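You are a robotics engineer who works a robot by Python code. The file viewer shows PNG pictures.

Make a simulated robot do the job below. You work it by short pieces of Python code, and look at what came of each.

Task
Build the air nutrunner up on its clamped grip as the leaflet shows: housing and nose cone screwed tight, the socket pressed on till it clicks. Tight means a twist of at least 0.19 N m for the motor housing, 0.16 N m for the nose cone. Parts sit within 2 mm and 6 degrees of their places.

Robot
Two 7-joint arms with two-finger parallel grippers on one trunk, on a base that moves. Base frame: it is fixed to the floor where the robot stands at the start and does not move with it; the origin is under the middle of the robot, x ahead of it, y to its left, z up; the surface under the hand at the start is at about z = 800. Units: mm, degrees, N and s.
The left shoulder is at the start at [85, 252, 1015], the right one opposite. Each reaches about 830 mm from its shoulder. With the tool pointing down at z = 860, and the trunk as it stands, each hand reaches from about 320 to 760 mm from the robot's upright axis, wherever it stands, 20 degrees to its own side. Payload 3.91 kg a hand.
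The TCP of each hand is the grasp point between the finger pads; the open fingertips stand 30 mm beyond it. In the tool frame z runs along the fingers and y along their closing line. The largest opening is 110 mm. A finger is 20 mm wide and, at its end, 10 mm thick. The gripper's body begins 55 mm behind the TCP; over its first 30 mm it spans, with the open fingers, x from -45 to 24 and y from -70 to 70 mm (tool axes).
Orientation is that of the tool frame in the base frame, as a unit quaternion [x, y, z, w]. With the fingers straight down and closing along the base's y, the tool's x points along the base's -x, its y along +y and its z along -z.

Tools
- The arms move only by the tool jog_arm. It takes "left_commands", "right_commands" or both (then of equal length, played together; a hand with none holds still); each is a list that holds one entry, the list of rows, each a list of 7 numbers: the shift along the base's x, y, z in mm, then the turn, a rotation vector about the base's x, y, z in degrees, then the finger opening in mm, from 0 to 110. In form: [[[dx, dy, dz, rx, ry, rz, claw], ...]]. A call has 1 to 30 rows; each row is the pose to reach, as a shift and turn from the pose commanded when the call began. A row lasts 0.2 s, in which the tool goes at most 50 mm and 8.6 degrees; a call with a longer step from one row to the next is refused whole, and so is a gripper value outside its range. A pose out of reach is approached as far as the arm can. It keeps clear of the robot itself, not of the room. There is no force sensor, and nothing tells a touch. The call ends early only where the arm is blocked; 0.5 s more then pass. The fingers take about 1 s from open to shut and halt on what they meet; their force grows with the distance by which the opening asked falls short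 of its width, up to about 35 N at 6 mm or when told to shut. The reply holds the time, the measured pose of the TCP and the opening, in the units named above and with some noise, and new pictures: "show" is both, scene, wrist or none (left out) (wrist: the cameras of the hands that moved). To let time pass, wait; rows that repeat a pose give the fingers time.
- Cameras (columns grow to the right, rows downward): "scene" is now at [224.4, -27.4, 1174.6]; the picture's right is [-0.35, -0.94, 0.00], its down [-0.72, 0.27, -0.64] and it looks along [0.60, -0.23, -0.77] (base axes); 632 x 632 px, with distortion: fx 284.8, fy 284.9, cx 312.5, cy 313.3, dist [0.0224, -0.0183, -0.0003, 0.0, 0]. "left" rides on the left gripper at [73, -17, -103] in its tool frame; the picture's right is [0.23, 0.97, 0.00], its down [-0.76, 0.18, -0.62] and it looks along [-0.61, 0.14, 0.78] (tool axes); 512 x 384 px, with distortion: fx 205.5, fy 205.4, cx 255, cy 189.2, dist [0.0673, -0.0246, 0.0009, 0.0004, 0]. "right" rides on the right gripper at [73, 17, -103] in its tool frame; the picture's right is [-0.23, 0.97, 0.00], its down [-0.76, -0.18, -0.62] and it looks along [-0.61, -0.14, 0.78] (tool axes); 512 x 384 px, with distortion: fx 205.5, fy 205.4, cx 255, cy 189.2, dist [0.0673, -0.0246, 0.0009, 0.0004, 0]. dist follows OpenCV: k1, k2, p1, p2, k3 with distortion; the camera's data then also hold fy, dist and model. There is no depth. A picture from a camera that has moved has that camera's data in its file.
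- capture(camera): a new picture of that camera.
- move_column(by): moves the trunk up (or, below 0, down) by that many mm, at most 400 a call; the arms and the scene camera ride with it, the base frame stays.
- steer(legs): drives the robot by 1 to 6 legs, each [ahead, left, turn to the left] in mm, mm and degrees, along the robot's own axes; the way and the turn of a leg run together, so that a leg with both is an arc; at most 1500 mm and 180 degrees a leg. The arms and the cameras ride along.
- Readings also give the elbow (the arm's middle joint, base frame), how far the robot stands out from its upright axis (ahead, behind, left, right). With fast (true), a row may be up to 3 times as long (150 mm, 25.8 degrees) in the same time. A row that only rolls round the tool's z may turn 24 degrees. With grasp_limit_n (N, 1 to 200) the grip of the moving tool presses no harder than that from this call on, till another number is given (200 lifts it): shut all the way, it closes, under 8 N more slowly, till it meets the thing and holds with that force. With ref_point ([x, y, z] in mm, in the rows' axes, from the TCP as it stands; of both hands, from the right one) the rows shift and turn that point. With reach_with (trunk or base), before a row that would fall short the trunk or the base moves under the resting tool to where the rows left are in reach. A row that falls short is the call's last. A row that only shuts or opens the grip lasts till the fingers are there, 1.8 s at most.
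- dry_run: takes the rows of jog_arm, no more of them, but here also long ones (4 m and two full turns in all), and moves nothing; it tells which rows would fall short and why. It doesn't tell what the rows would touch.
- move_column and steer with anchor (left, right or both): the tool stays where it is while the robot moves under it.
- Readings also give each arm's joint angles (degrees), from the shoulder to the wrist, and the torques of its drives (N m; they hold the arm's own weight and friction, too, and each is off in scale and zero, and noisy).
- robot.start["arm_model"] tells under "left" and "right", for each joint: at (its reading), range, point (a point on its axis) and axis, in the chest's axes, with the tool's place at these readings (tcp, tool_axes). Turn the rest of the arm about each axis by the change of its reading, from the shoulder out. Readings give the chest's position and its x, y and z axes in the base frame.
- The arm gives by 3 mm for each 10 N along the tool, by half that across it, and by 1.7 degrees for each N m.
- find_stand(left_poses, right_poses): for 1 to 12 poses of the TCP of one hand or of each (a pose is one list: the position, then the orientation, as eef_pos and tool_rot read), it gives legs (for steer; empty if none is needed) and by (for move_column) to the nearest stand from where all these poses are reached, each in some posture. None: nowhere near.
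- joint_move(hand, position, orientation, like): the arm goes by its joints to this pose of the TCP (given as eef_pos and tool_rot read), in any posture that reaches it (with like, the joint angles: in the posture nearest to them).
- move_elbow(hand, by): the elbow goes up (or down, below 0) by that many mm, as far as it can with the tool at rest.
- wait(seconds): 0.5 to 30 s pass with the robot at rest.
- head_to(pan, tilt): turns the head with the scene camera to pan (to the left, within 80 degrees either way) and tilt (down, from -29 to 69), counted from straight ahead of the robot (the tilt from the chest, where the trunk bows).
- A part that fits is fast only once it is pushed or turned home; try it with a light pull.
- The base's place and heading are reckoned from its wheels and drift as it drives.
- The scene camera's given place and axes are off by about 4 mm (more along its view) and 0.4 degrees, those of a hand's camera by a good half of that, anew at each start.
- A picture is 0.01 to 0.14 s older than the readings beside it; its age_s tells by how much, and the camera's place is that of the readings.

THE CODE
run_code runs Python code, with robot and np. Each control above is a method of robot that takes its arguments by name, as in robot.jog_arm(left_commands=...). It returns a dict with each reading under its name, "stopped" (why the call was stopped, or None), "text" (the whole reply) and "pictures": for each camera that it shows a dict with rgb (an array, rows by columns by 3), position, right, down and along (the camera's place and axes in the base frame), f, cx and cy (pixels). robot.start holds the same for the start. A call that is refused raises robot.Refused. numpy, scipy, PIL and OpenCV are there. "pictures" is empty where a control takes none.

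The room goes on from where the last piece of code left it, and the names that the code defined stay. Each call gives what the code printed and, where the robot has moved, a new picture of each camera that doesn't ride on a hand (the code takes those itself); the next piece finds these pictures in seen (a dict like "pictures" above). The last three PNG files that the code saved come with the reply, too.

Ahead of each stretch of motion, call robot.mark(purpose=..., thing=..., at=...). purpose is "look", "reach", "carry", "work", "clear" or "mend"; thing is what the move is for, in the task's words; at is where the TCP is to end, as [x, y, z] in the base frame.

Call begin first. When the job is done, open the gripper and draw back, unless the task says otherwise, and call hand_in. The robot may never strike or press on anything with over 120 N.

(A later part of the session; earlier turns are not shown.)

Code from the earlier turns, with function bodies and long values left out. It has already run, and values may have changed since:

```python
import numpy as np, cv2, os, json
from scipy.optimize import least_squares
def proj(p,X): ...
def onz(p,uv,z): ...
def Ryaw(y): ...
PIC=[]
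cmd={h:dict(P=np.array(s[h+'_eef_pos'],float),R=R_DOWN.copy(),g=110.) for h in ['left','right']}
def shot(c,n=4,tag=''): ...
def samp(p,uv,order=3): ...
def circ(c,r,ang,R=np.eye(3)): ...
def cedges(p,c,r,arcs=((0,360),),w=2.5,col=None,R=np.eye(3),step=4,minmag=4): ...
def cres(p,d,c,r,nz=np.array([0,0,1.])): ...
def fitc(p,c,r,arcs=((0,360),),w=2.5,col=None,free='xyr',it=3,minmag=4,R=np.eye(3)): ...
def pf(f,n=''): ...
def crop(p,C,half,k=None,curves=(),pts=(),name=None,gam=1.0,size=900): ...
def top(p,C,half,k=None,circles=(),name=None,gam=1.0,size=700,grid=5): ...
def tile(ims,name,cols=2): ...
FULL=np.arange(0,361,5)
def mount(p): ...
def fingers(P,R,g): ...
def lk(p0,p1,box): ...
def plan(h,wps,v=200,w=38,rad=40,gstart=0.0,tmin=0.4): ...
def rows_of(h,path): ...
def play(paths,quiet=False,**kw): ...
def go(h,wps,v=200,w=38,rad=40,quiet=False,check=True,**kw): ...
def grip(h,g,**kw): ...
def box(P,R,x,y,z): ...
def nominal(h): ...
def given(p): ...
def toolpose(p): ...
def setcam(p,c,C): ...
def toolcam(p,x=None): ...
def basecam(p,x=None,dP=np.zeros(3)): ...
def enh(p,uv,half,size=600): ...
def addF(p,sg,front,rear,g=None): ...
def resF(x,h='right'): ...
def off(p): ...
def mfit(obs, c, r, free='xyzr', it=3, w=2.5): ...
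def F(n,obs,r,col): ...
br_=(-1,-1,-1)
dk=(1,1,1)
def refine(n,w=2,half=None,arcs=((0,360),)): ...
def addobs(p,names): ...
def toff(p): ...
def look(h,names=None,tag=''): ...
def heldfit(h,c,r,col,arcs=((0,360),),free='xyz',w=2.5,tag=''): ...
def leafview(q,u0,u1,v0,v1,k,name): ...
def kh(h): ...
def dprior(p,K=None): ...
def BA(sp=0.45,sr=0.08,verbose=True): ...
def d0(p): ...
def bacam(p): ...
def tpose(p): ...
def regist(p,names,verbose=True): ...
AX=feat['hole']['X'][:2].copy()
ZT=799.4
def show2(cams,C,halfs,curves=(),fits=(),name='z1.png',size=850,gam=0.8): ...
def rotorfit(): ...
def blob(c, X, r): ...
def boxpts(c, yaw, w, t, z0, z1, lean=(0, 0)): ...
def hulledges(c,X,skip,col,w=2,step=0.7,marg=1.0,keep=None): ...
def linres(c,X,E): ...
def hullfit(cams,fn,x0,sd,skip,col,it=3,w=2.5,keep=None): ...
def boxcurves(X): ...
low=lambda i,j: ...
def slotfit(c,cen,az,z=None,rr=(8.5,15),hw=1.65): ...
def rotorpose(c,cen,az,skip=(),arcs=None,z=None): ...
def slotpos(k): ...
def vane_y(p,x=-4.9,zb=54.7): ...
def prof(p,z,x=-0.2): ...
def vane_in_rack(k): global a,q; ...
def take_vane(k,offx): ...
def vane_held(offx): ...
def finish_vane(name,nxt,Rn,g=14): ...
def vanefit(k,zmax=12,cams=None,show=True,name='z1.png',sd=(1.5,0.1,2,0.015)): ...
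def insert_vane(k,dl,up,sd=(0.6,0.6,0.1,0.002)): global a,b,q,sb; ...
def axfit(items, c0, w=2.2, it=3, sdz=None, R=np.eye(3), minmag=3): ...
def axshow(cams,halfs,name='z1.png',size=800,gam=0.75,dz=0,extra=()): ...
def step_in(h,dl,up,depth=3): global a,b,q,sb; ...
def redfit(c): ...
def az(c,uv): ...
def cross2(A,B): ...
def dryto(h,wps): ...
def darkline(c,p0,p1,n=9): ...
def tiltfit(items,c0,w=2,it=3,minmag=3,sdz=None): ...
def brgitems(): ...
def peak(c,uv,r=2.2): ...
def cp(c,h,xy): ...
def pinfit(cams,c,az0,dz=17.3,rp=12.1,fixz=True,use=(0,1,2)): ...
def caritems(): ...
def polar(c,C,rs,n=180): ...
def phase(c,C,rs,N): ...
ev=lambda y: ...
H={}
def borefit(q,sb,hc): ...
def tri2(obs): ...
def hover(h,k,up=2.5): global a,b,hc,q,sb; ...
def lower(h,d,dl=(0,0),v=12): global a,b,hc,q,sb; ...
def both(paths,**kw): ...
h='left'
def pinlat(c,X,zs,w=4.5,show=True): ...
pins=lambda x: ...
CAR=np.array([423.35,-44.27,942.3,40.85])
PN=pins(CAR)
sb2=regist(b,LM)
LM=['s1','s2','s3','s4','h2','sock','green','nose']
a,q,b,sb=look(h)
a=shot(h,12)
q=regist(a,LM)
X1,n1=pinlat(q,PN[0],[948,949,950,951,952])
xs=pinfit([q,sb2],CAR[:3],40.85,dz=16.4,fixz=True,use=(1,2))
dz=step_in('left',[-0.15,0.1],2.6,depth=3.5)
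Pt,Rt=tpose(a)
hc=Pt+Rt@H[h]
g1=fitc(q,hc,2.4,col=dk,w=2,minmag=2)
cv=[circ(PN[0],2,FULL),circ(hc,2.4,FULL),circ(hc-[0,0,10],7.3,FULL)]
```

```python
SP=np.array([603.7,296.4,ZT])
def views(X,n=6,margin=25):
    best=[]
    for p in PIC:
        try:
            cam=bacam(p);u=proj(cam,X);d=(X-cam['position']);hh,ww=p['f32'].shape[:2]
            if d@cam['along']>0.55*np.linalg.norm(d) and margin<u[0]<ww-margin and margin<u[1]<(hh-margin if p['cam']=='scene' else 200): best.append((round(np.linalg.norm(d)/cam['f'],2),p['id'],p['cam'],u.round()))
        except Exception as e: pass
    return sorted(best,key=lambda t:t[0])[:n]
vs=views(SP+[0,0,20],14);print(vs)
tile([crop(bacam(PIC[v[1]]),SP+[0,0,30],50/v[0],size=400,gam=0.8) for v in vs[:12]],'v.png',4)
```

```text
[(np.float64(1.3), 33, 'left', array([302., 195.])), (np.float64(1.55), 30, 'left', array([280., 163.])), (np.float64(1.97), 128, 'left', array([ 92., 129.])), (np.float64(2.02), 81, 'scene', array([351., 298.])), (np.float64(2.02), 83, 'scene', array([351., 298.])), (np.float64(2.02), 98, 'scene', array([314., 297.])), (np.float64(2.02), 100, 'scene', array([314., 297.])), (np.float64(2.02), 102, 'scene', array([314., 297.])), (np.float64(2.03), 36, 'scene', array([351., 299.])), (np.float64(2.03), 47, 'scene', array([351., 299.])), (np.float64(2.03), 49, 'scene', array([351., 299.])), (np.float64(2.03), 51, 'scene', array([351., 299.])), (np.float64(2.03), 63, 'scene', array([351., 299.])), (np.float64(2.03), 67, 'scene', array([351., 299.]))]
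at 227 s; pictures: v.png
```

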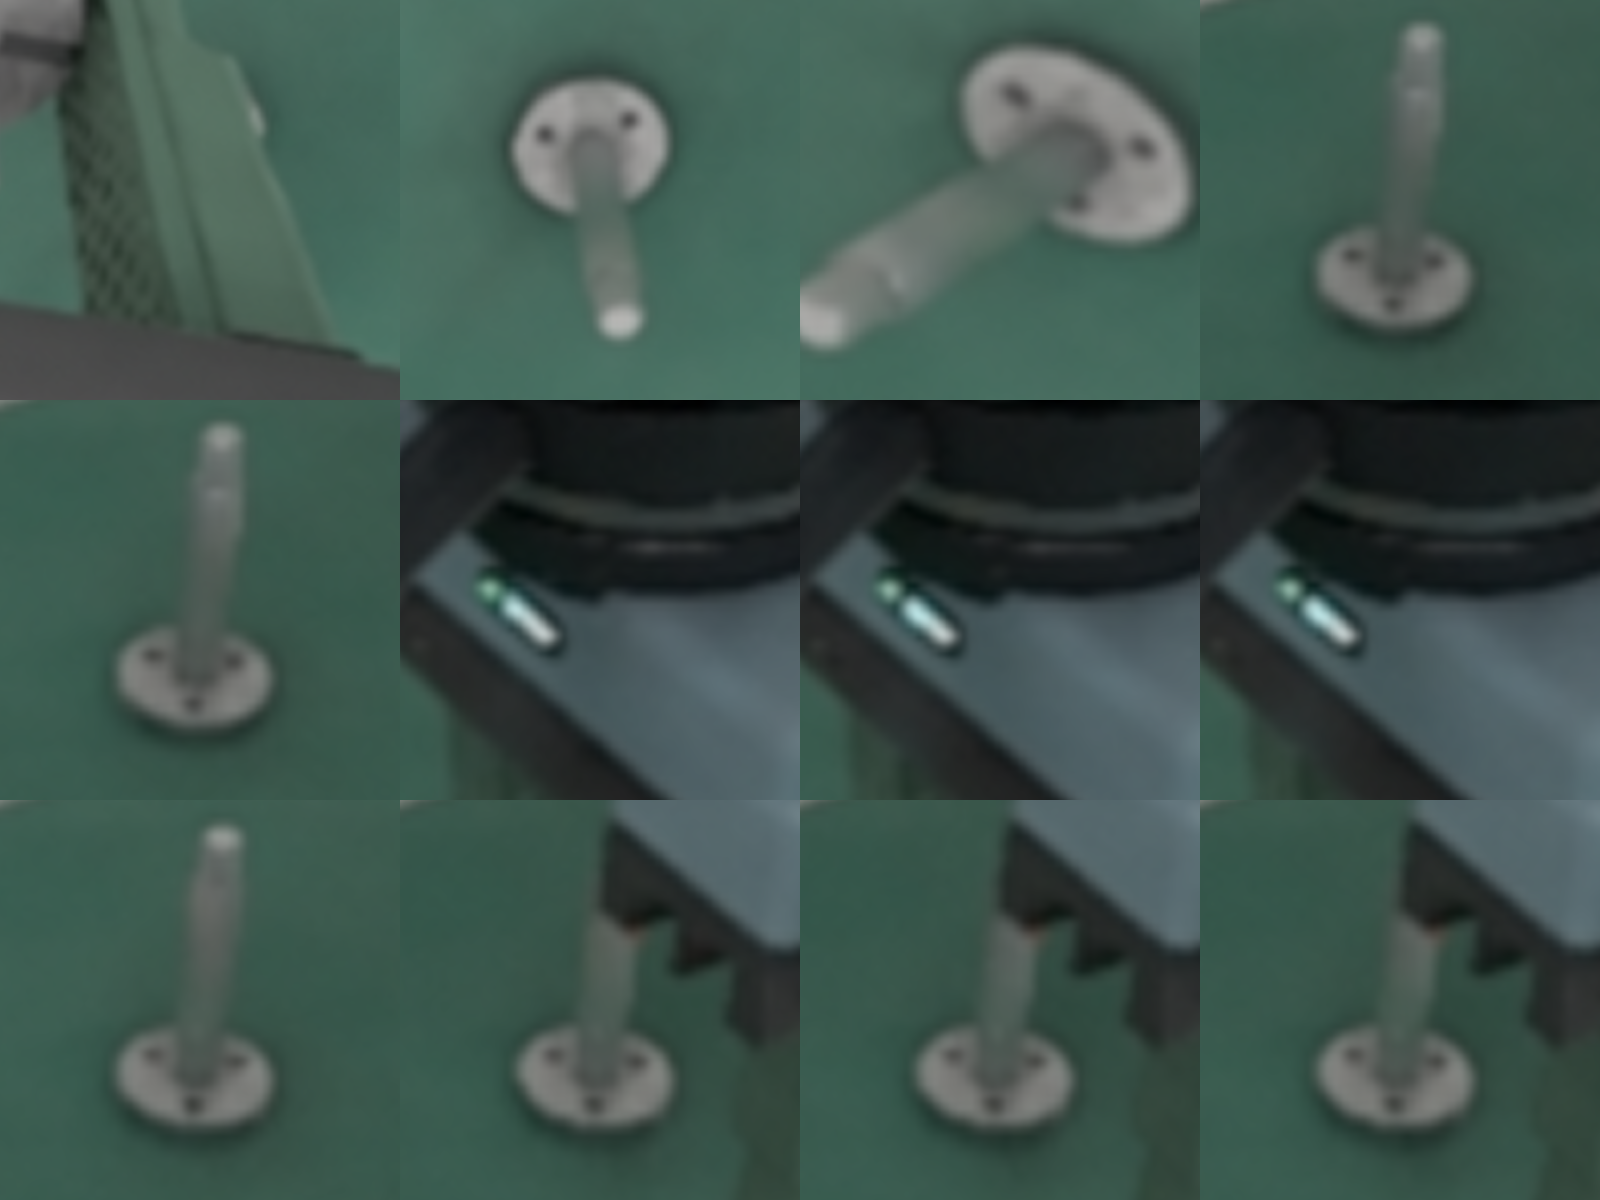

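```python
c=bacam(PIC[30]);c2=bacam(PIC[81])
def darkspot(c,X,r=2.8,sign=-1):
    g=np.arange(-r,r+.01,0.1);U,V=np.meshgrid(g,g);X=np.array(X,float)
    for i in range(6):
        W=np.stack([X[0]+U,X[1]+V,np.full_like(U,X[2])],-1);I=sign*samp(c,proj(c,W)).mean(-1);m=U**2+V**2<r*r
        w=np.clip(I-(0.45*I[m].max()+0.55*np.percentile(I[m],15)),0,None)*m;X[:2]+=[(w*U).sum()/w.sum(),(w*V).sum()/w.sum()]
    return X
for az in (214,334,94):
    X=darkspot(c2,SP+[0,0,4.5]+12.1*ev(az),3.5);d=X-SP;print(X,np.degrees(np.arctan2(d[1],d[0])),np.hypot(d[0],d[1]))
P0=cmd['left']['P']
print(dryto('left',[(P0+[0,0,45],Ryaw(41)),(np.r_[560,230,990],Ryaw(85)),(np.r_[603.7,296.4,925],Ryaw(94)),(np.r_[603.7,296.4,870],Ryaw(94)),(np.r_[590,270,980],Ryaw(90)),(np.r_[500,100,1060],Ryaw(65)),(np.r_[424,-44,1060],Ryaw(41)),(np.r_[424,-44,1020],Ryaw(41)),(np.r_[424,-44,1085],Ryaw(41))]))
```

```text
[596.72 290.48 803.9 ] -139.73335376648504 9.152543209644183
[616.8  292.96 803.9 ] -14.708303575262596 13.543856037934852
[605.22 309.28 803.9 ] 83.25959058181448 12.966175697030405
every row is in reach
at 227 s; pictures: scene
```

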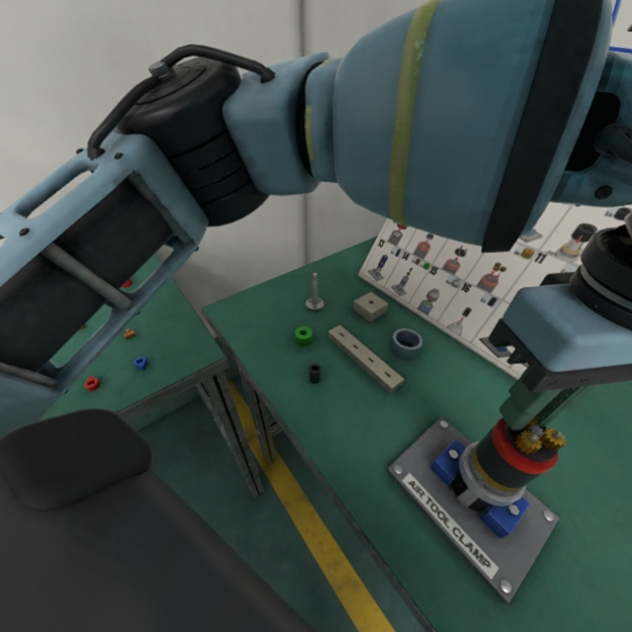

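```python
robot.mark(purpose='clear',thing='planet gear',at=(cmd[h]['P']+[0,0,40]).tolist())
grip('left',19,quiet=True)
tgt=np.r_[604,296.6,918]
robot.mark(purpose='reach',thing='spindle',at=tgt.tolist())
P0=cmd[h]['P'].copy()
go(h,[(P0+[0,0,42],None,19),(np.r_[575,255,985],Ryaw(88),36),(tgt,Ryaw(96),36)],v=220,rad=30)
a,q,b,sb=look(h);asp=a;qsp=q
b=shot('scene',10);sb3=regist(b,LM)
tile([crop(q,SP+[0,0,35],55,size=700,gam=0.8),crop(sb3,np.r_[AX,945],40,size=700)],'v.png',2)
```

```text
NOTE ["left joints allow a turn about the tool's z of: [120.0, -230.0]"]
NOTE ["left joints allow a turn about the tool's z of: [120.0, -220.0]"]
left t 230.1 pos [604.6 297.5 918.5] err [0.6 0.9 0.5] rot err [0.07 0.25 0.  ] open 36.5 stopped None
   q [139.6, 42.7, -96.8, 79.6, -80.0, 95.2, -47.3] tau [17.82, -2.36, 8.7, -1.48, -0.1, 0.07, 0.02] chest [68.9, -0.2, 1024.3] [-3.2, 0.6, 0.3]
regist left [-0.35 -0.06 -0.71  0.02 -0.03  0.01] {'sock': 0.11, 'green': 0.17}
regist scene [ 0.25 -0.23 -0.25 -0.1   0.03 -0.04] {'s1': 0.11, 's2': 0.12, 's3': 0.14, 's4': 0.07, 'h2': 0.17, 'green': 0.1}
regist scene [ 0.21 -0.22 -0.2  -0.1   0.03 -0.03] {'s1': 0.09, 's2': 0.12, 's3': 0.16, 's4': 0.06, 'h2': 0.17, 'sock': 0.07, 'green': 0.13}
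at 230 s; pictures: scene, v.png
```

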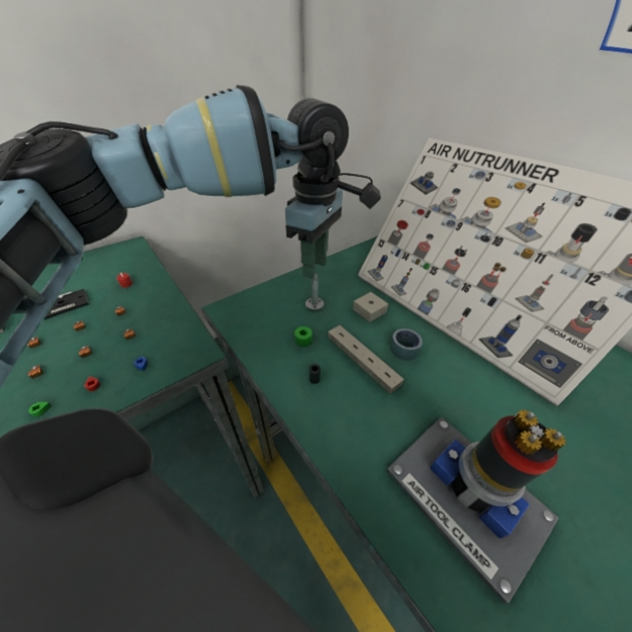

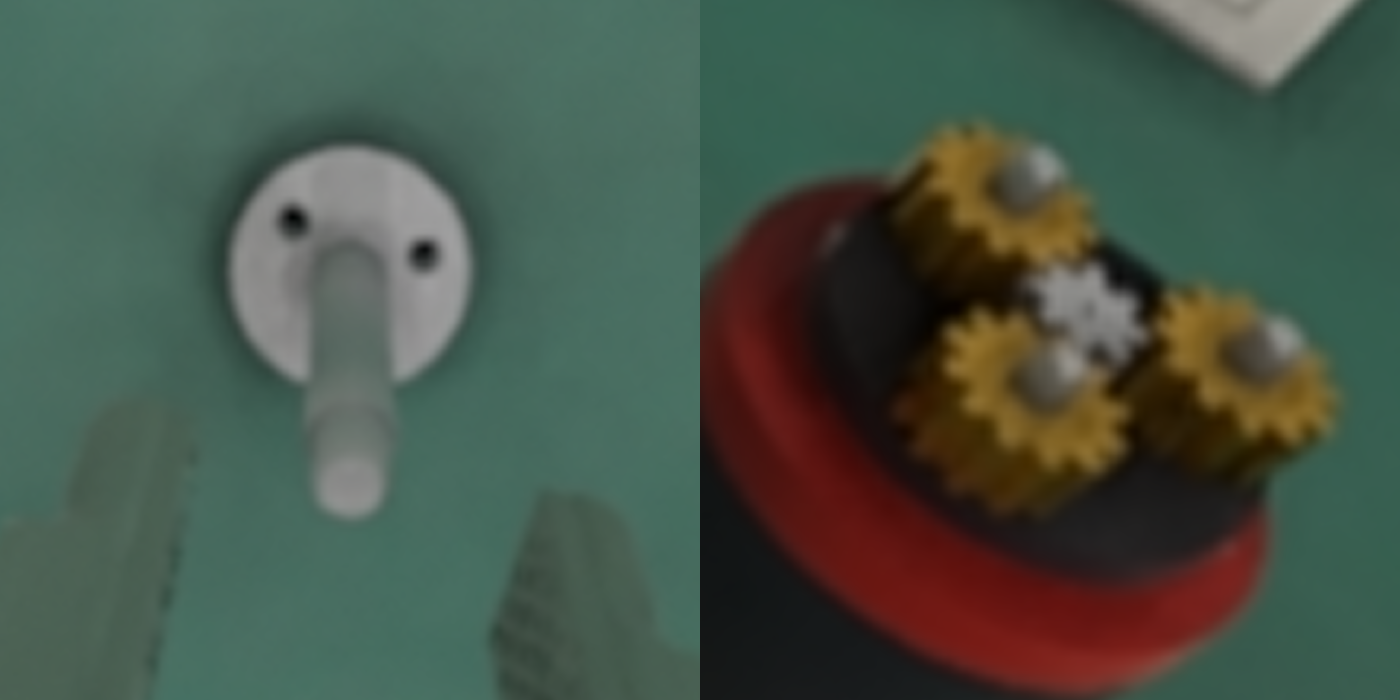

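```python
a=shot(h,12);q=regist(a,LM)
g=fitc(q,SP+[0,0,5],19,arcs=((130,420),),col=br_,w=4);print(g['c'],g['r'],g['rms'])
g=fitc(sb3,SP+[0,0,5],19,arcs=((70,360),),col=br_,w=3);print(g['c'],g['r'],g['rms'])
c=axfit([(q,0,18.8,((130,420),),br_),(sb3,0,18.8,((60,130),(290,370)),br_)],SP+[0,0,5])
t1=blob(q,np.r_[604,296.6,875.5],5.5);t2=blob(sb3,np.r_[604,296.6,875.5],5.5);print(t1,t2,tri2([(q,proj(q,t1)),(sb3,proj(sb3,t2))]))
hs=[]
for az in (216,336):
    X=darkspot(q,c+12.1*ev(az),2.8);d=X-c;hs.append(X);print(X,np.degrees(np.arctan2(d[1],d[0])),np.hypot(d[0],d[1]))
    X2=darkspot(sb3,c+12.1*ev(az),3.2);print('   ',tri2([(q,proj(q,X)),(sb3,proj(sb3,X2))]))
axshow([q,sb3],[55,25],extra=[circ(X,2.4,FULL) for X in hs]+[circ(t1,4.2,FULL)])
xs=pinfit([sb3],CAR[:3],40.85,dz=16.4)
```

```text
regist left [-0.35 -0.06 -0.72  0.02 -0.03  0.01] {'sock': 0.11, 'green': 0.17}
[603.77 296.34 804.4 ] 19.16585629892286 0.06605353229095193
[605.13 296.43 804.4 ] 19.160983678622472 0.20984591266405908
axfit [603.96 295.59 806.35] ['0.14/73', '-0.05/38']
[603.83 296.07 875.5 ] [604.89 293.45 875.5 ] (array([604.31, 294.33, 876.32]), [array([ 0.16, -1.71]), array([-0.55, -0.37])])
[594.33 288.34 806.35] -142.99461328081225 12.049669431030031
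    (array([594.25, 288.54, 806.  ]), [array([-0.01,  0.11]), array([0.05, 0.02])])
[615.02 290.32 806.35] -25.47016064044044 12.257440394263709
    (array([614.92, 290.71, 805.83]), [array([-0.  ,  0.26]), array([0.1 , 0.04])])
pinfit [423.68 -44.77 942.3   40.11] [ 0.04  0.02  0.1  -0.06 -0.15  0.05  0.01]
at 230 s; pictures: z1.png
```

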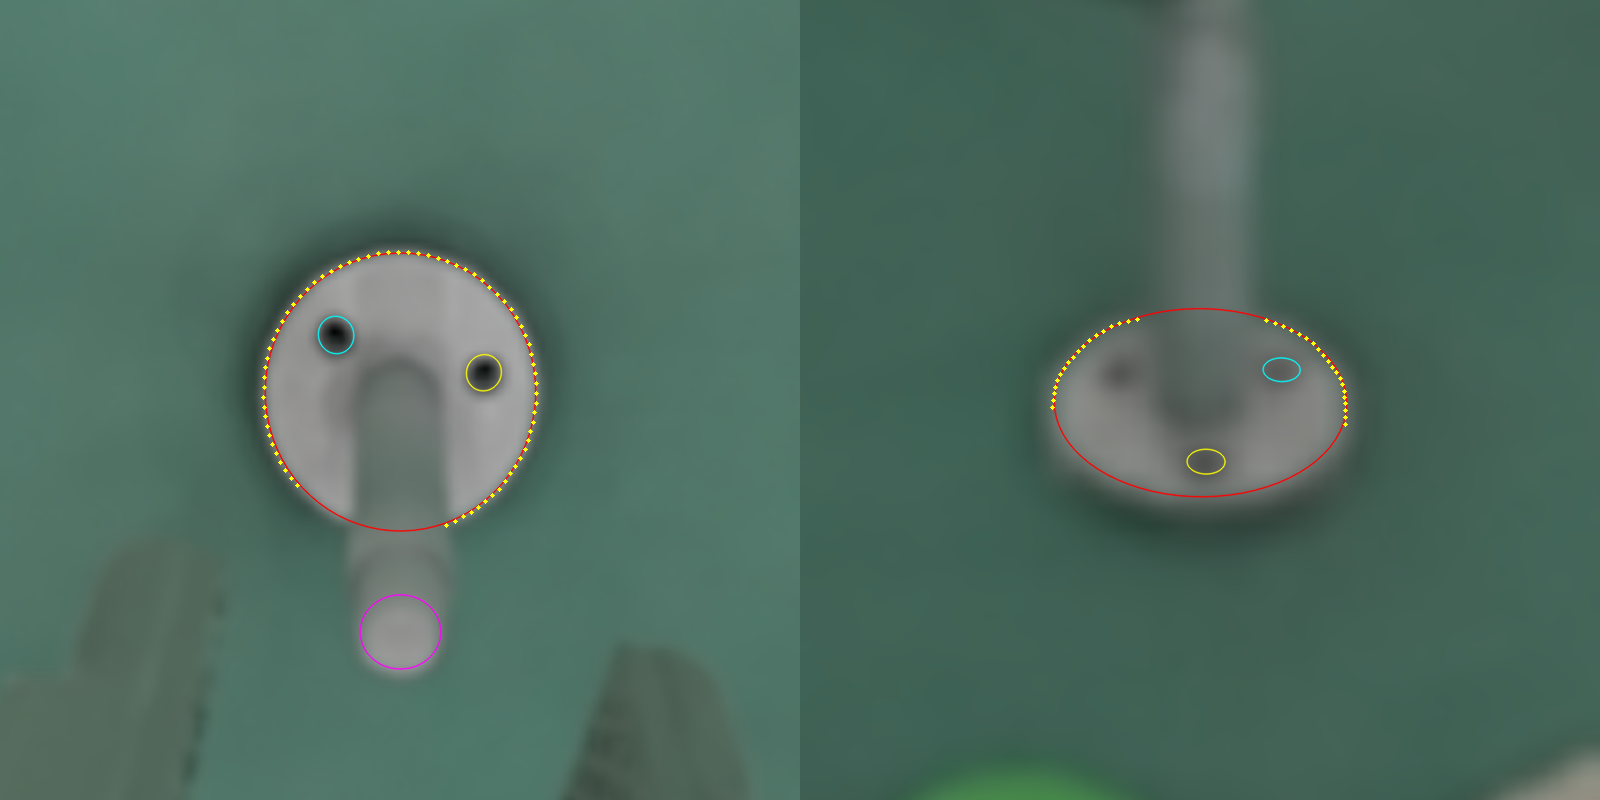

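```python
SPc=np.array([603.9,295.9,805.9]);TL=np.r_[SPc[:2],869.5]-toff(a)*[1,1,0.5];print(toff(a))
go(h,[(np.r_[TL[:2],903],None,30),(TL,None,30)],v=70,rad=6,quiet=True)
grip(h,0,grasp_limit_n=30)
ag=shot(h,6);qg=regist(ag,LM)
robot.mark(purpose='carry',thing='spindle',at=(TL+[0,0,45]).tolist())
go(h,[(TL+[0,0,45],None)],v=70)
a=shot(h,10)
def spfit(cam,c,R=np.eye(3),az=(60,-60),arcs=((-125,125),)):
    g=fitc(cam,c,19.0,arcs=arcs,col=br_,w=3,free='xyz',R=R);g2=fitc(cam,c,19.0,arcs=arcs,col=br_,w=3,free='xyr',R=R)
    hs=[darkspot(cam,g2['c']+12.1*ev(z),2.8) for z in az]
    print('xyz',g['c'],'| xyr',g2['c'],round(g2['r'],2),'holes',[(round(np.degrees(np.arctan2(*(X-g2['c'])[1::-1])),1),round(np.linalg.norm(X-g2['c']),2)) for X in hs])
    return g2,hs
zt=tpose(ag)[0][2]-805.9;print(zt)
g0,hs0=spfit(toolcam(ag),np.array([0,0,zt]));g,hs=spfit(toolcam(a),np.array([0,0,zt]))
tile([crop(toolcam(ag),g0['c'],50,size=600,gam=0.8,curves=[circ(g0['c'],g0['r'],FULL)]),crop(toolcam(a),g0['c'],50,size=600,gam=0.8,curves=[circ(g['c'],g['r'],FULL)]+[circ(X,2.4,FULL) for X in hs])],'v.png',2)
```

```text
[-0.36 -0.55 -0.46]
NOTE ["left joints allow a turn about the tool's z of: [120.0, -220.0]"]
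NOTE ["left joints allow a turn about the tool's z of: [120.0, -220.0]"]
left t 232.6 pos [604.4 296.9 869.7] err [ 0.14  0.45 -0.03] rot err [0.07 0.25 0.08] open 11.1 stopped None
   q [135.0, 43.5, -97.7, 81.6, -82.7, 90.5, -46.3] tau [18.49, -0.83, 8.79, -0.54, 0.0, 0.11, 0.07] chest [68.9, -0.2, 1024.3] [-3.2, 0.6, 0.3]
regist left [0. 0. 0. 0. 0. 0.] {}
NOTE ["left joints allow a turn about the tool's z of: [120.0, -220.0]"]
left t 234.1 pos [605.1 296.4 915.8] err [ 0.84 -0.05  1.07] rot err [0.07 0.25 0.08] open 11.1 stopped None
   q [138.6, 42.7, -95.6, 79.6, -80.8, 95.6, -47.0] tau [18.93, -2.43, 9.11, -1.09, 0.01, 0.19, 0.06] chest [68.9, -0.2, 1024.3] [-3.2, 0.6, 0.3]
63.809928074041295
xyz [-0.45 -0.18 62.95] | xyr [-0.82 -0.1  63.81] 19.1 holes [(np.float64(58.2), np.float64(12.38)), (np.float64(-57.1), np.float64(12.61))]
xyz [-0.79 -0.05 63.69] | xyr [-0.84 -0.03 63.81] 19.01 holes [(np.float64(62.3), np.float64(11.99)), (np.float64(-60.6), np.float64(11.69))]
at 234 s; pictures: scene, v.png
```

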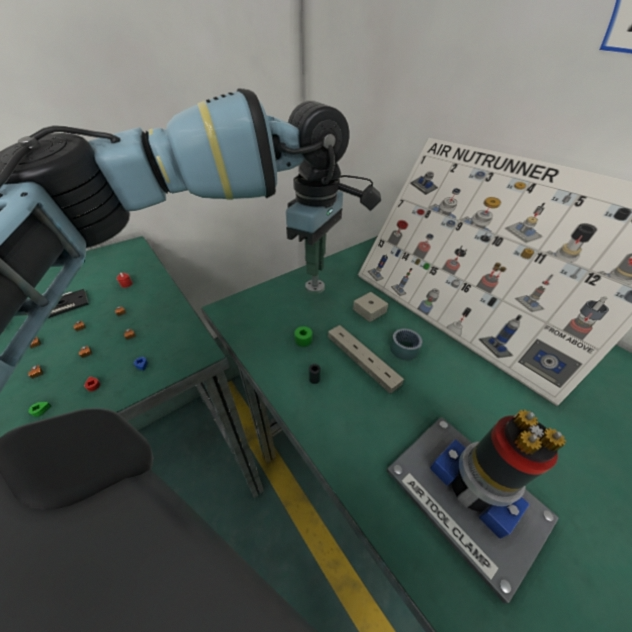

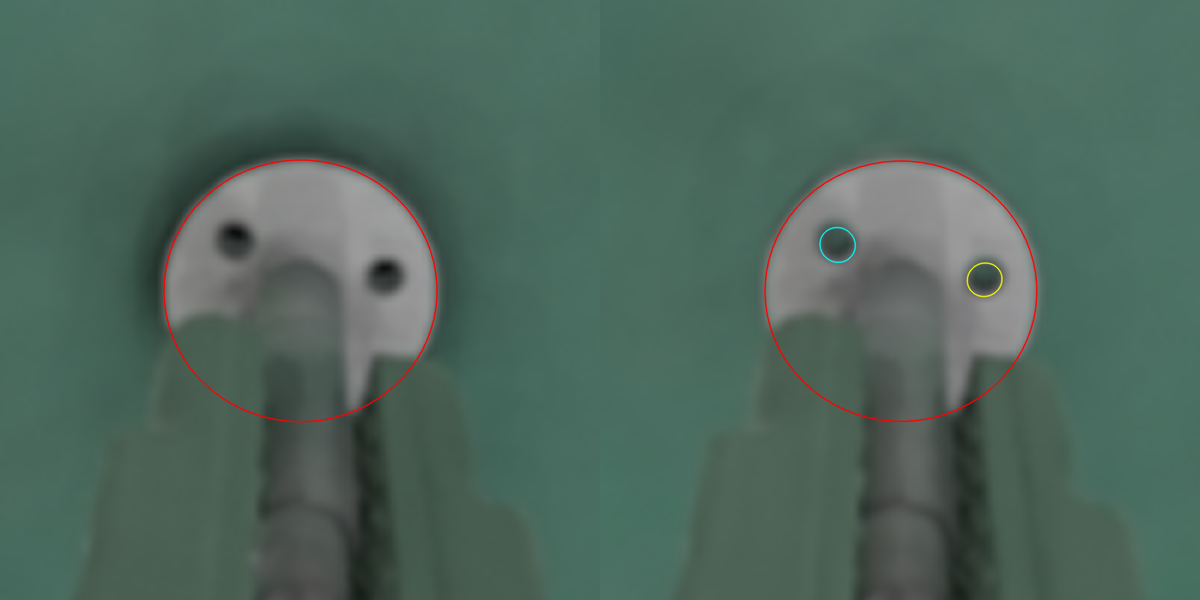

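```python
tc=toolcam(a)
for X in hs:
    gg=fitc(tc,X,2.45,col=dk,w=1.5);d=gg['c']-g['c'];print(gg['c'],gg['r'],np.degrees(np.arctan2(d[1],d[0])),np.hypot(d[0],d[1]))
H['left']=np.array([-0.8,-0.05,63.7]);CAR=np.array([423.65,-44.75,942.3,40.2]);PN=pins(CAR)
Rl=Ryaw(40.8);T=np.r_[CAR[:2],977]-Rl@H['left']-[-0.5,-0.3,0]
robot.mark(purpose='carry',thing='spindle',at=T.tolist())
go(h,[(np.r_[585,265,985],Ryaw(90)),(np.r_[470,40,1058],Ryaw(50)),(np.r_[T[:2]+[3,6],1052],Rl),(T,Rl)],v=150,rad=40)
a,q,b,sb=look(h)
Pt,Rt=tpose(a);hc=Pt+Rt@H[h];print('held',hc);g,hs=spfit(toolcam(a),H[h])
cv=[circ(p_,2,FULL) for p_ in PN]+[circ(hc,19,FULL),circ(hc-[0,0,6.4],19,FULL)]
tile([crop(q,np.r_[AX,965],45,size=700,gam=0.7,curves=cv),crop(sb,np.r_[AX,965],45,size=700,gam=0.7,curves=cv)],'v.png',2)
```

```text
[ 5.25 10.55 63.81] 2.5906328394120144 60.08475812271585 12.214494645157169
[  5.39 -10.62  63.81] 2.59839771867419 -59.524530017532705 12.285297550460458
NOTE ["left joints allow a turn about the tool's z of: [120.0, -230.0]"]
left t 238.0 pos [ 424.3  -45.2 1041.3] err [ 0.79 -0.27  0.6 ] rot err [0.21 0.08 0.16] open 11.6 stopped None
   q [151.6, 5.2, -82.4, 88.3, -63.4, 100.1, -51.8] tau [15.5, 2.98, 8.62, -2.77, 0.0, 0.07, 0.08] chest [69.1, -0.3, 1023.5] [-3.2, 0.6, 0.3]
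regist left [ 0.22  0.57 -0.98 -0.02 -0.03  0.03] {'s2': 0.12, 's4': 0.2, 'h2': 0.17, 'sock': 0.21}
regist scene [ 0.13 -0.39 -0.12 -0.09  0.03 -0.04] {'s1': 0.09, 's2': 0.08, 's3': 0.15, 's4': 0.08, 'h2': 0.23, 'sock': 0.04, 'green': 0.04}
held [424.03 -44.78 976.21]
xyz [-0.04 -0.13 63.72] | xyr [-0.03 -0.13 63.7 ] 18.99 holes [(np.float64(59.6), np.float64(12.29)), (np.float64(-58.8), np.float64(12.28))]
at 238 s; pictures: scene, v.png
```

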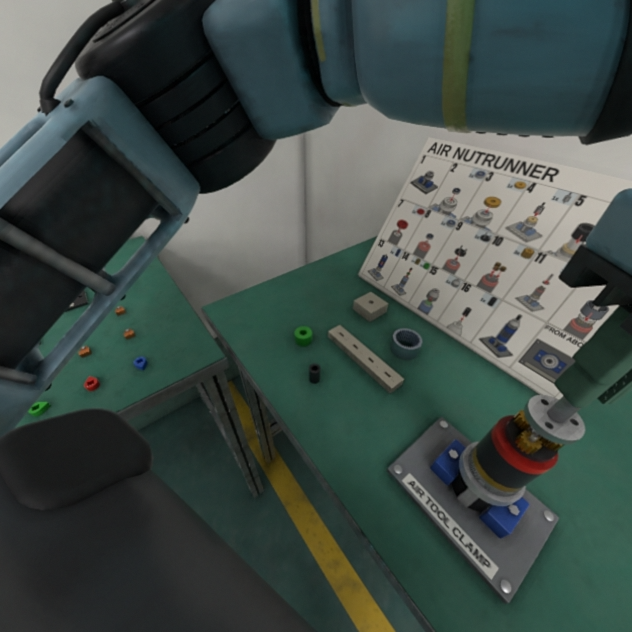

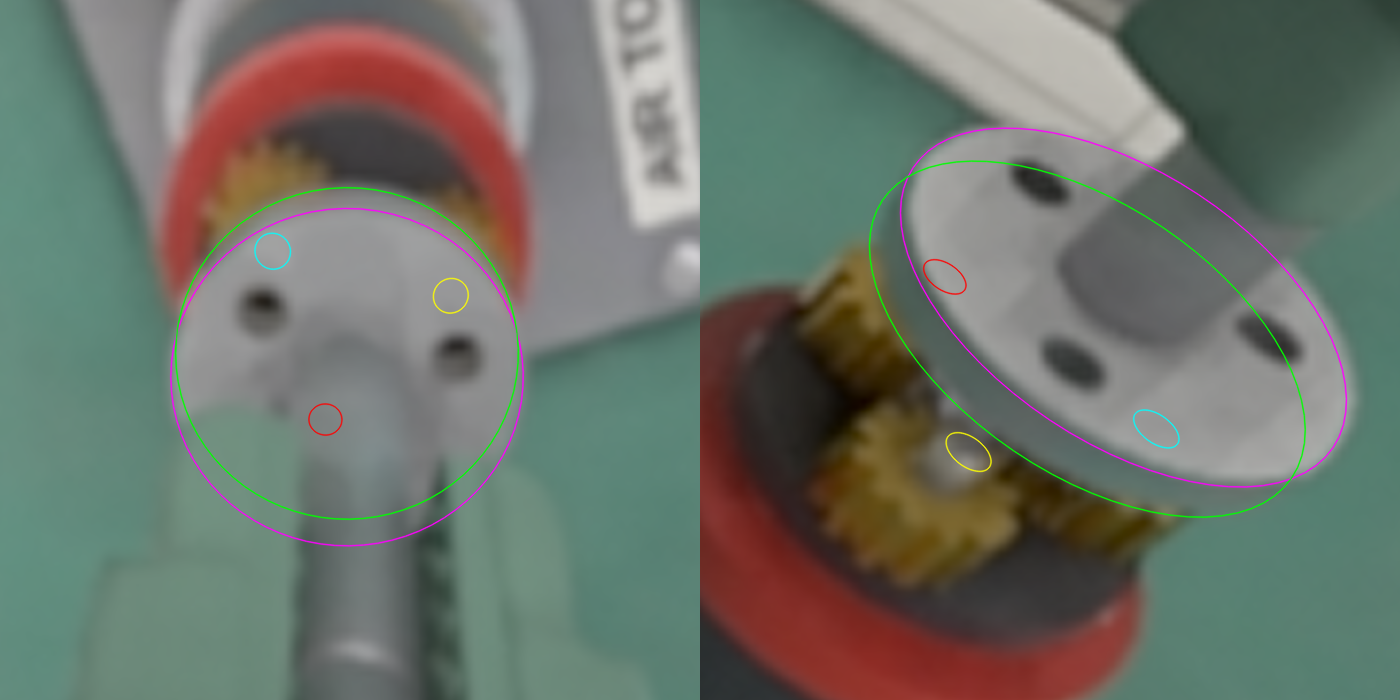

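```python
def holefit(q,sb,c,az0):
    ob=[]
    for cam,ks in ((q,(1,2)),(sb,(0,1,2))):
        for k in ks:
            X=darkspot(cam,c+12.2*ev(az0+120*k),3.3)
            gg=fitc(cam,X,2.6,col=dk,w=1.5);ob.append((cam,k,proj(cam,gg['c']),gg['r']))
    f=lambda x:np.concatenate([proj(cam,x[:3]+x[4]*ev(x[3]+120*k))-uv for cam,k,uv,_ in ob])
    o=least_squares(f,np.r_[c,az0,12.2],loss='soft_l1',f_scale=0.3);print('holefit',o.x,o.fun.round(2),[round(e[3],2) for e in ob]);return o.x
hx=holefit(q,sb,hc,40.2);print(Rt.T@(hx[:3]-Pt))
# pins: all clear views since the last gear went on
xs=pinfit([sb3],CAR[:3],40.2,dz=16.4)
def gearfit(cam,X):
    return fitc(cam,X,6.9,col=(-1,-0.6,0.3),w=2.5,free='xy')['c']
pa=[p for p in PIC if p['cam']=='left' and 221<p['time']<228];print([(p['id'],p['time']) for p in pa])
for p in pa:
    cam=bacam(p);print([onz(cam,peak(cam,proj(cam,PN[k]),2.2),958.7).round(2) for k in (1,2)])
print(PN)
```

```text
holefit [423.9  -44.97 977.28  40.74  12.21] [-0.02  0.1  -0.02  0.08 -0.01  0.03  0.    0.07  0.03  0.06] [np.float64(2.62), np.float64(2.55), np.float64(2.6), np.float64(2.64), np.float64(2.58)]
[-0.58 -0.1  62.63]
pinfit [423.68 -44.77 942.3   40.11] [ 0.04  0.02  0.1  -0.06 -0.15  0.05  0.01]
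[(142, 221.9), (144, 221.9), (145, 223.2), (147, 224.8), (149, 226.5)]
[array([411.92, -40.89, 958.7 ]), array([425.33, -57.15, 958.7 ])]
[array([411.93, -40.88, 958.7 ]), array([425.34, -57.13, 958.7 ])]
[array([411.82, -41.08, 958.7 ]), array([425.86, -56.68, 958.7 ])]
[array([411.29, -41.04, 958.7 ]), array([425.44, -56.84, 958.7 ])]
[array([411.28, -41.64, 958.7 ]), array([424.89, -57.52, 958.7 ])]
[array([432.89, -36.94, 958.7 ]), array([412.27, -40.65, 958.7 ]), array([425.79, -56.66, 958.7 ])]
at 238 s; pictures: none, as the robot has not moved
```

```python
H['left']=np.array([-0.6,-0.1,62.8])
go(h,[(cmd[h]['P']+[-0.15,0.1,-(977.1-7.0-958.7-2.3)],Ryaw(40.2))],v=20,quiet=True)
a,q,b,sb=look(h);Pt,Rt=tpose(a);hc=Pt+Rt@H[h];print('held',hc)
hx=holefit(q,sb,hc,40.2)
```

```text
NOTE ["left joints allow a turn about the tool's z of: [120.0, -230.0]"]
regist left [ 0.16  0.36 -0.24  0.03 -0.02  0.01] {'s2': 0.14, 's4': 0.27, 'h2': 0.22}
regist scene [ 0.16 -0.38 -0.1  -0.1   0.03 -0.04] {'s1': 0.11, 's2': 0.07, 's3': 0.11, 's4': 0.08, 'h2': 0.24, 'sock': 0.03, 'green': 0.03}
held [423.45 -44.72 968.56]
holefit [423.69 -44.38 967.93  40.15  12.25] [-0.08  0.16 -0.01  0.24 -0.04  0.06 -0.03  0.13  0.11  0.14] [np.float64(2.6), np.float64(2.58), np.float64(2.56), np.float64(2.61), np.float64(2.54)]
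at 239 s; pictures: scene
```

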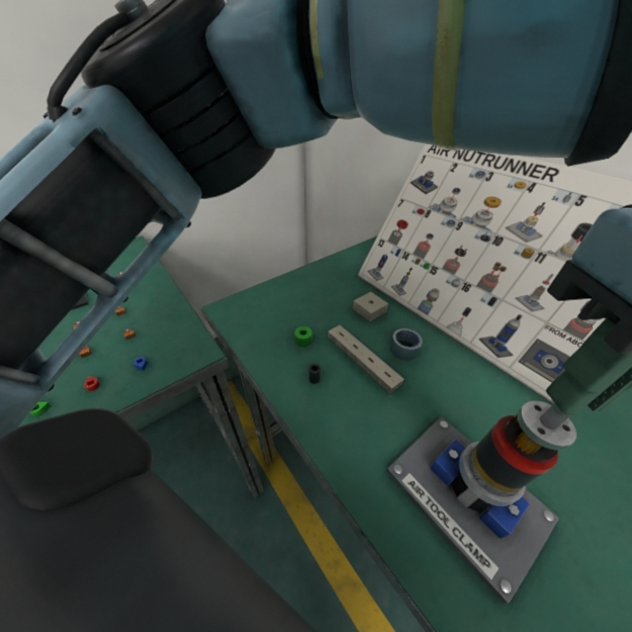

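```python
dz=step_in('left',[0.05,-0.1],2.8,depth=3.0)
Pt,Rt=tpose(a);hc=Pt+Rt@H[h];print('held',hc);hx=holefit(q,sb,hc,40.2)
cv=[circ(p_,1.3,FULL) for p_ in PN]
tile([crop(q,np.r_[AX,960],35,size=700,gam=0.7,curves=cv),crop(sb,np.r_[AX,955],40,size=700,gam=0.7,curves=cv)],'v.png',2)
```

```text
NOTE ["left joints allow a turn about the tool's z of: [120.0, -230.0]"]
regist left [ 0.42  0.32 -0.21  0.03 -0.06  0.01] {'s2': 0.12, 's3': 0.04, 's4': 0.25, 'h2': 0.17}
regist scene [ 0.16 -0.34 -0.1  -0.09  0.03 -0.03] {'s1': 0.13, 's2': 0.08, 's3': 0.14, 's4': 0.08, 'h2': 0.27, 'sock': 0.04, 'green': 0.02}
went down 5.32 of 5.80 dtau [-0.67 -0.41 -0.38 -0.26 -0.03 -0.06  0.03] [ 0.23 -0.22  0.24]
held [424.12 -44.66 963.24]
holefit [424.19 -44.62 963.14  40.22  12.19] [-0.04 -0.02  0.02  0.14 -0.01  0.01 -0.05  0.01  0.07  0.08] [np.float64(2.67), np.float64(2.61), np.float64(2.54), np.float64(2.56), np.float64(2.54)]
at 241 s; pictures: scene, v.png
```

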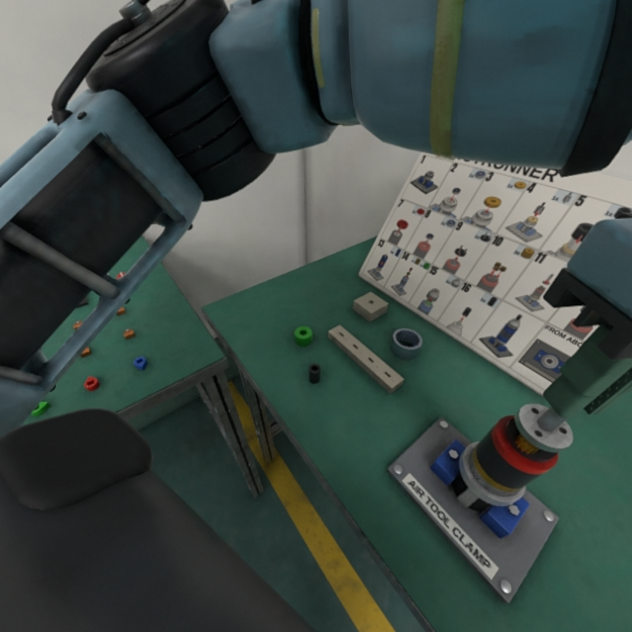

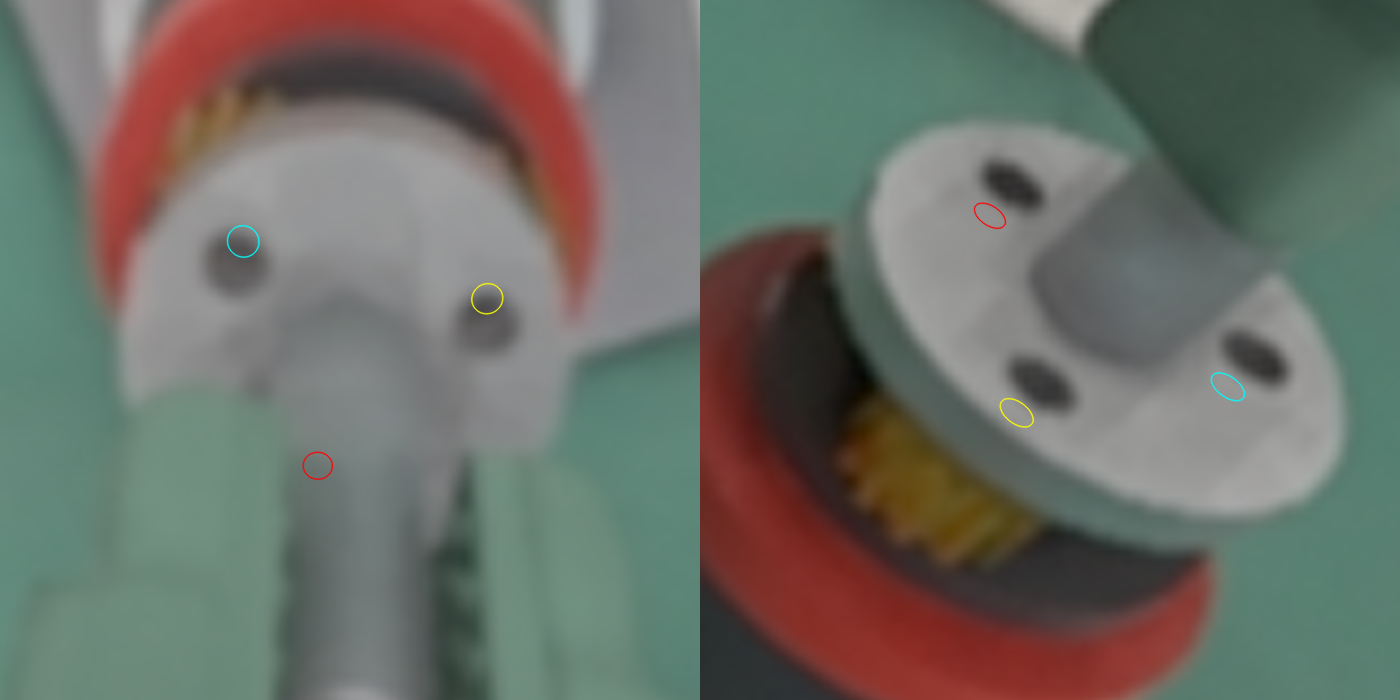

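```python
lower('left',4.6,(-0.1,0.1),v=6)
hx=holefit(q,sb,hc,40.2)
tile([crop(q,np.r_[AX,960],35,size=700,gam=0.7),crop(sb,np.r_[AX,955],40,size=700,gam=0.7)],'v.png',2)
```

```text
NOTE ["left joints allow a turn about the tool's z of: [120.0, -230.0]"]
regist left [ 0.42  0.96 -0.18  0.02 -0.04 -0.02] {'s2': 0.12, 's3': 0.24, 's4': 0.19, 'h2': 0.28, 'sock': 0.17}
regist scene [ 0.16 -0.31 -0.11 -0.09  0.03 -0.03] {'s1': 0.15, 's2': 0.24, 's3': 0.17, 's4': 0.04, 'h2': 0.3, 'sock': 0.05, 'green': 0.04}
went down 3.50 of 4.60 dtau [-0.28 -0.85 -0.95  0.28 -0.14 -0.01 -0.01] [-0.06 -0.31  1.34] held [423.61 -44.66 959.74]
holefit [423.72 -44.72 959.8   40.2   12.21] [-0.06  0.07 -0.01  0.24  0.03  0.03 -0.08  0.15  0.08  0.08] [np.float64(2.96), np.float64(2.85), np.float64(2.82), np.float64(2.71), np.float64(2.82)]
at 242 s; pictures: scene, v.png
```

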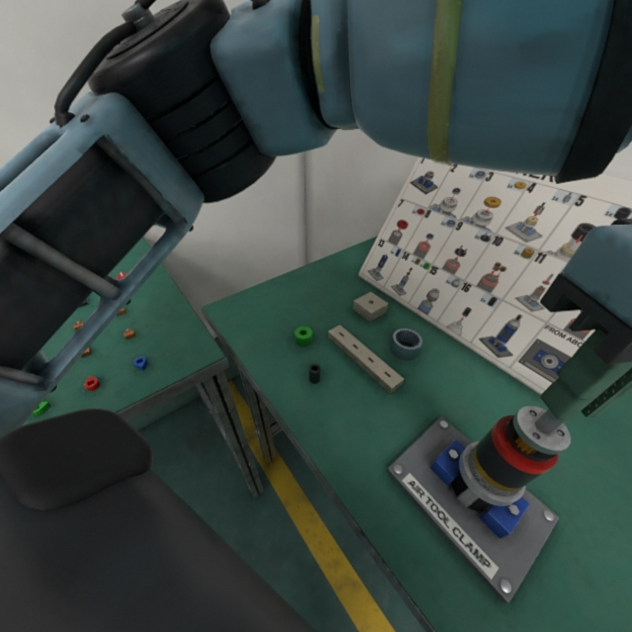

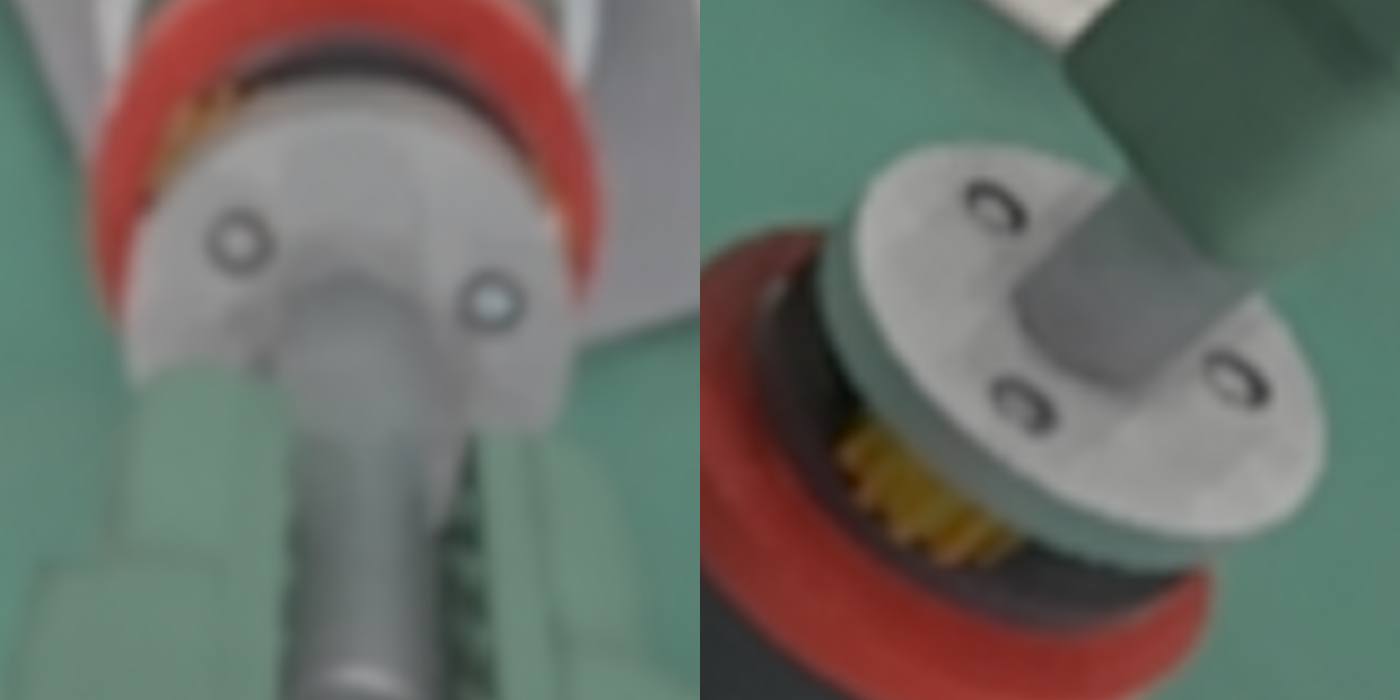

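```python
robot.mark(purpose='clear',thing='spindle',at=(cmd[h]['P']+45*ev(40.2)+[0,0,20]).tolist())
grip('left',44,quiet=True)
RG=np.array([590,105,828.0]);tgt=RG+[0,0,50]
robot.mark(purpose='reach',thing='ring gear',at=tgt.tolist())
P0=cmd[h]['P'].copy()
go(h,[(P0+45*ev(40.2)+[0,0,8],None,44),(np.r_[575,92,960],Ryaw(66),72),(tgt,Ryaw(71),72)],v=190,rad=30)
a,q,b,sb=look(h)
b=shot('scene',10);sb4=regist(b,LM)
tile([crop(q,RG,70,size=700,gam=0.8,curves=[circ(RG,24,FULL)]),crop(sb4,np.r_[AX,965],75,size=700)],'v.png',2)
```

```text
NOTE ["left joints allow a turn about the tool's z of: [120.0, -230.0]"]
NOTE ["left joints allow a turn about the tool's z of: [120.0, -240.0]"]
left t 245.9 pos [589.3 104.8 879.3] err [-0.7 -0.2  1.3] rot err [ 0.03  0.16 -0.38] open 72.2 stopped None
   q [136.1, 21.9, -97.1, 80.0, -79.3, 89.0, -51.9] tau [19.58, -0.89, 8.71, -1.08, 0.05, 0.13, 0.07] chest [69.5, 0.8, 1022.5] [-3.2, 0.6, 0.3]
regist left [ 0.34  0.15 -0.11  0.   -0.03 -0.03] {'sock': 0.03}
regist scene [ 0.2  -0.29 -0.12 -0.1   0.04 -0.03] {'s1': 0.12, 's2': 0.21, 's3': 0.22, 's4': 0.03, 'h2': 0.23, 'sock': 0.09, 'green': 0.15}
regist scene [ 0.21 -0.27 -0.16 -0.11  0.04 -0.03] {'s1': 0.11, 's2': 0.24, 's3': 0.2, 's4': 0.02, 'h2': 0.25, 'sock': 0.07, 'green': 0.14}
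at 246 s; pictures: scene, v.png
```

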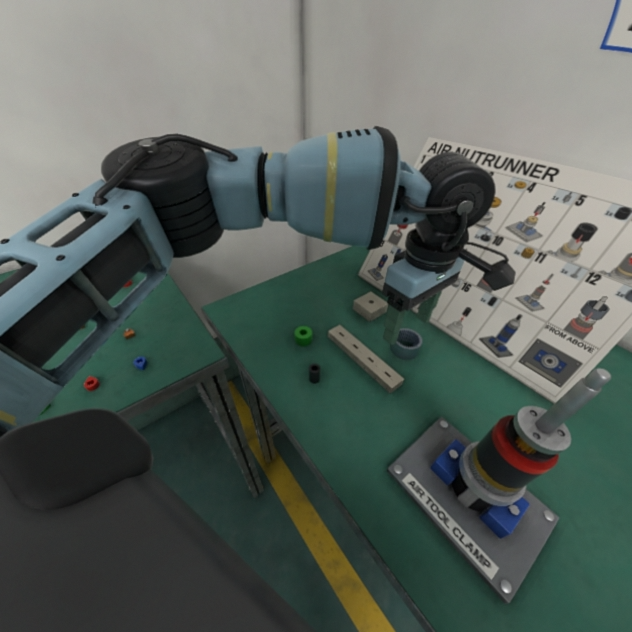

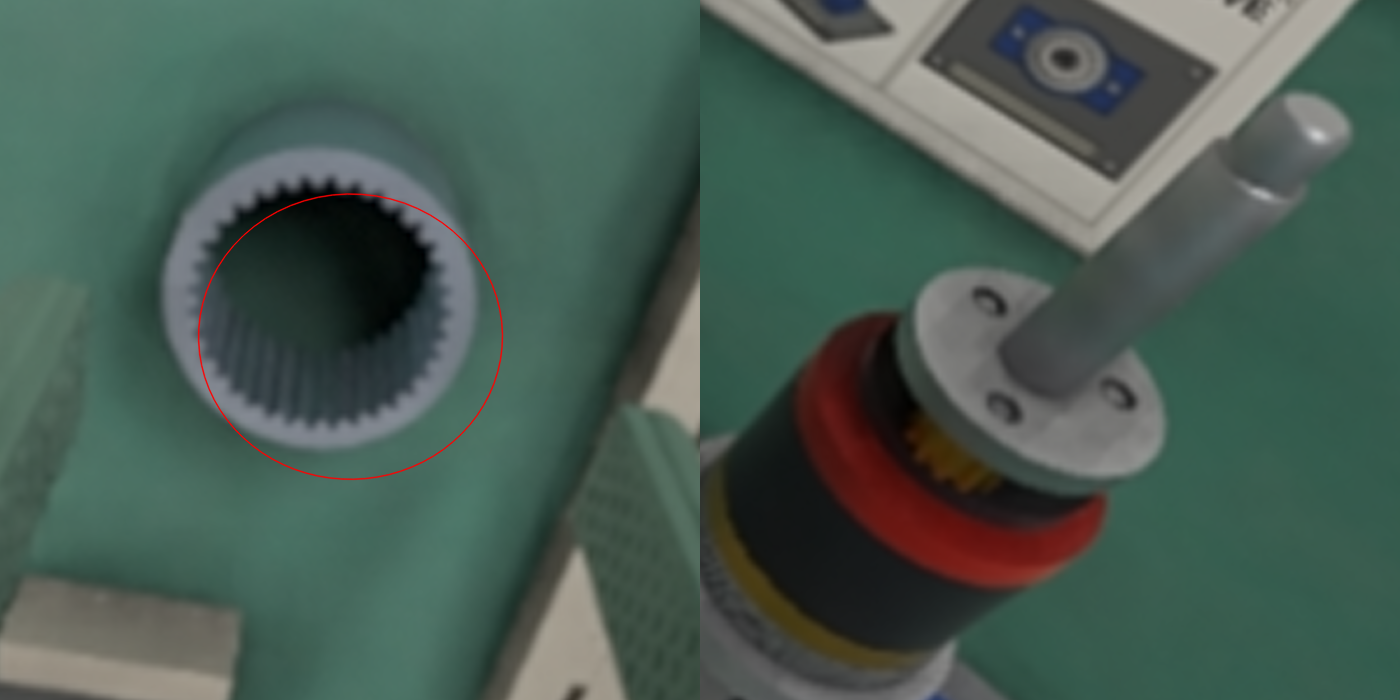

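```python
a=shot(h,10);q=regist(a,LM)
u=crop.last
X0=onz(q,proj(q,RG)+np.array([-31,-38])/5.0,828);print(X0)
CB=(-0.6,0.2,-1)
g=fitc(q,X0,24,col=CB,w=4);print(g['c'],g['r'],g['rms'])
g2=fitc(sb4,g['c'],24,arcs=((-80,100),),col=CB,w=3,free='xy');print(g2['c'],g2['r'],g2['rms'])
c=axfit([(q,0,g['r'],((0,360),),CB),(sb4,0,g['r'],((-80,100),),CB)],g['c'])
g=fitc(q,c,24,col=CB,w=2);print(g['c'],g['r'],g['rms'])
rs=np.arange(17,23,0.5);print(rs)
for N in (32,33,34,35,36): print(N,phase(q,g['c'],[19,19.5,20],N)[0])
print(phase(q,g['c'],rs,32))
axshow([q,sb4],[50,25],extra=[circ(np.r_[c[:2],ZT],24,FULL),circ(c,19,FULL)])
```

```text
regist left [ 0.34  0.16 -0.11  0.   -0.03 -0.03] {'sock': 0.03}
[594.1   98.23 828.  ]
[594.06  98.33 828.  ] 24.001448499419908 0.09539718853403552
[592.38  99.45 828.  ] 24.0 0.21654764444153493
axfit [594.06  98.83 826.92] ['0.20/90', '-0.29/39']
[594.14  98.8  826.92] 24.172365382257016 0.09607979968998498
[17.  17.5 18.  18.5 19.  19.5 20.  20.5 21.  21.5 22.  22.5]
32 [1.4 1.3 1. ]
33 [1.1 1.3 1.1]
34 [7.  9.  8.4]
35 [1.5 1.7 1.3]
36 [1.2 1.2 0.9]
(array([0.3, 0.4, 0.7, 1.2, 1.4, 1.3, 1. , 0.6, 0.3, 0.1, 0.1, 0. ]), array([-4.8, -4.6, -5.1, -5.6,  5.3,  5. ,  4.8,  4.7,  4.4,  3.9,  2.8,  1.9]), array([ 32.,  32.,  35.,  44.,  58.,  74.,  89., 101., 109., 112., 113., 113.]))
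at 246 s; pictures: z1.png
```

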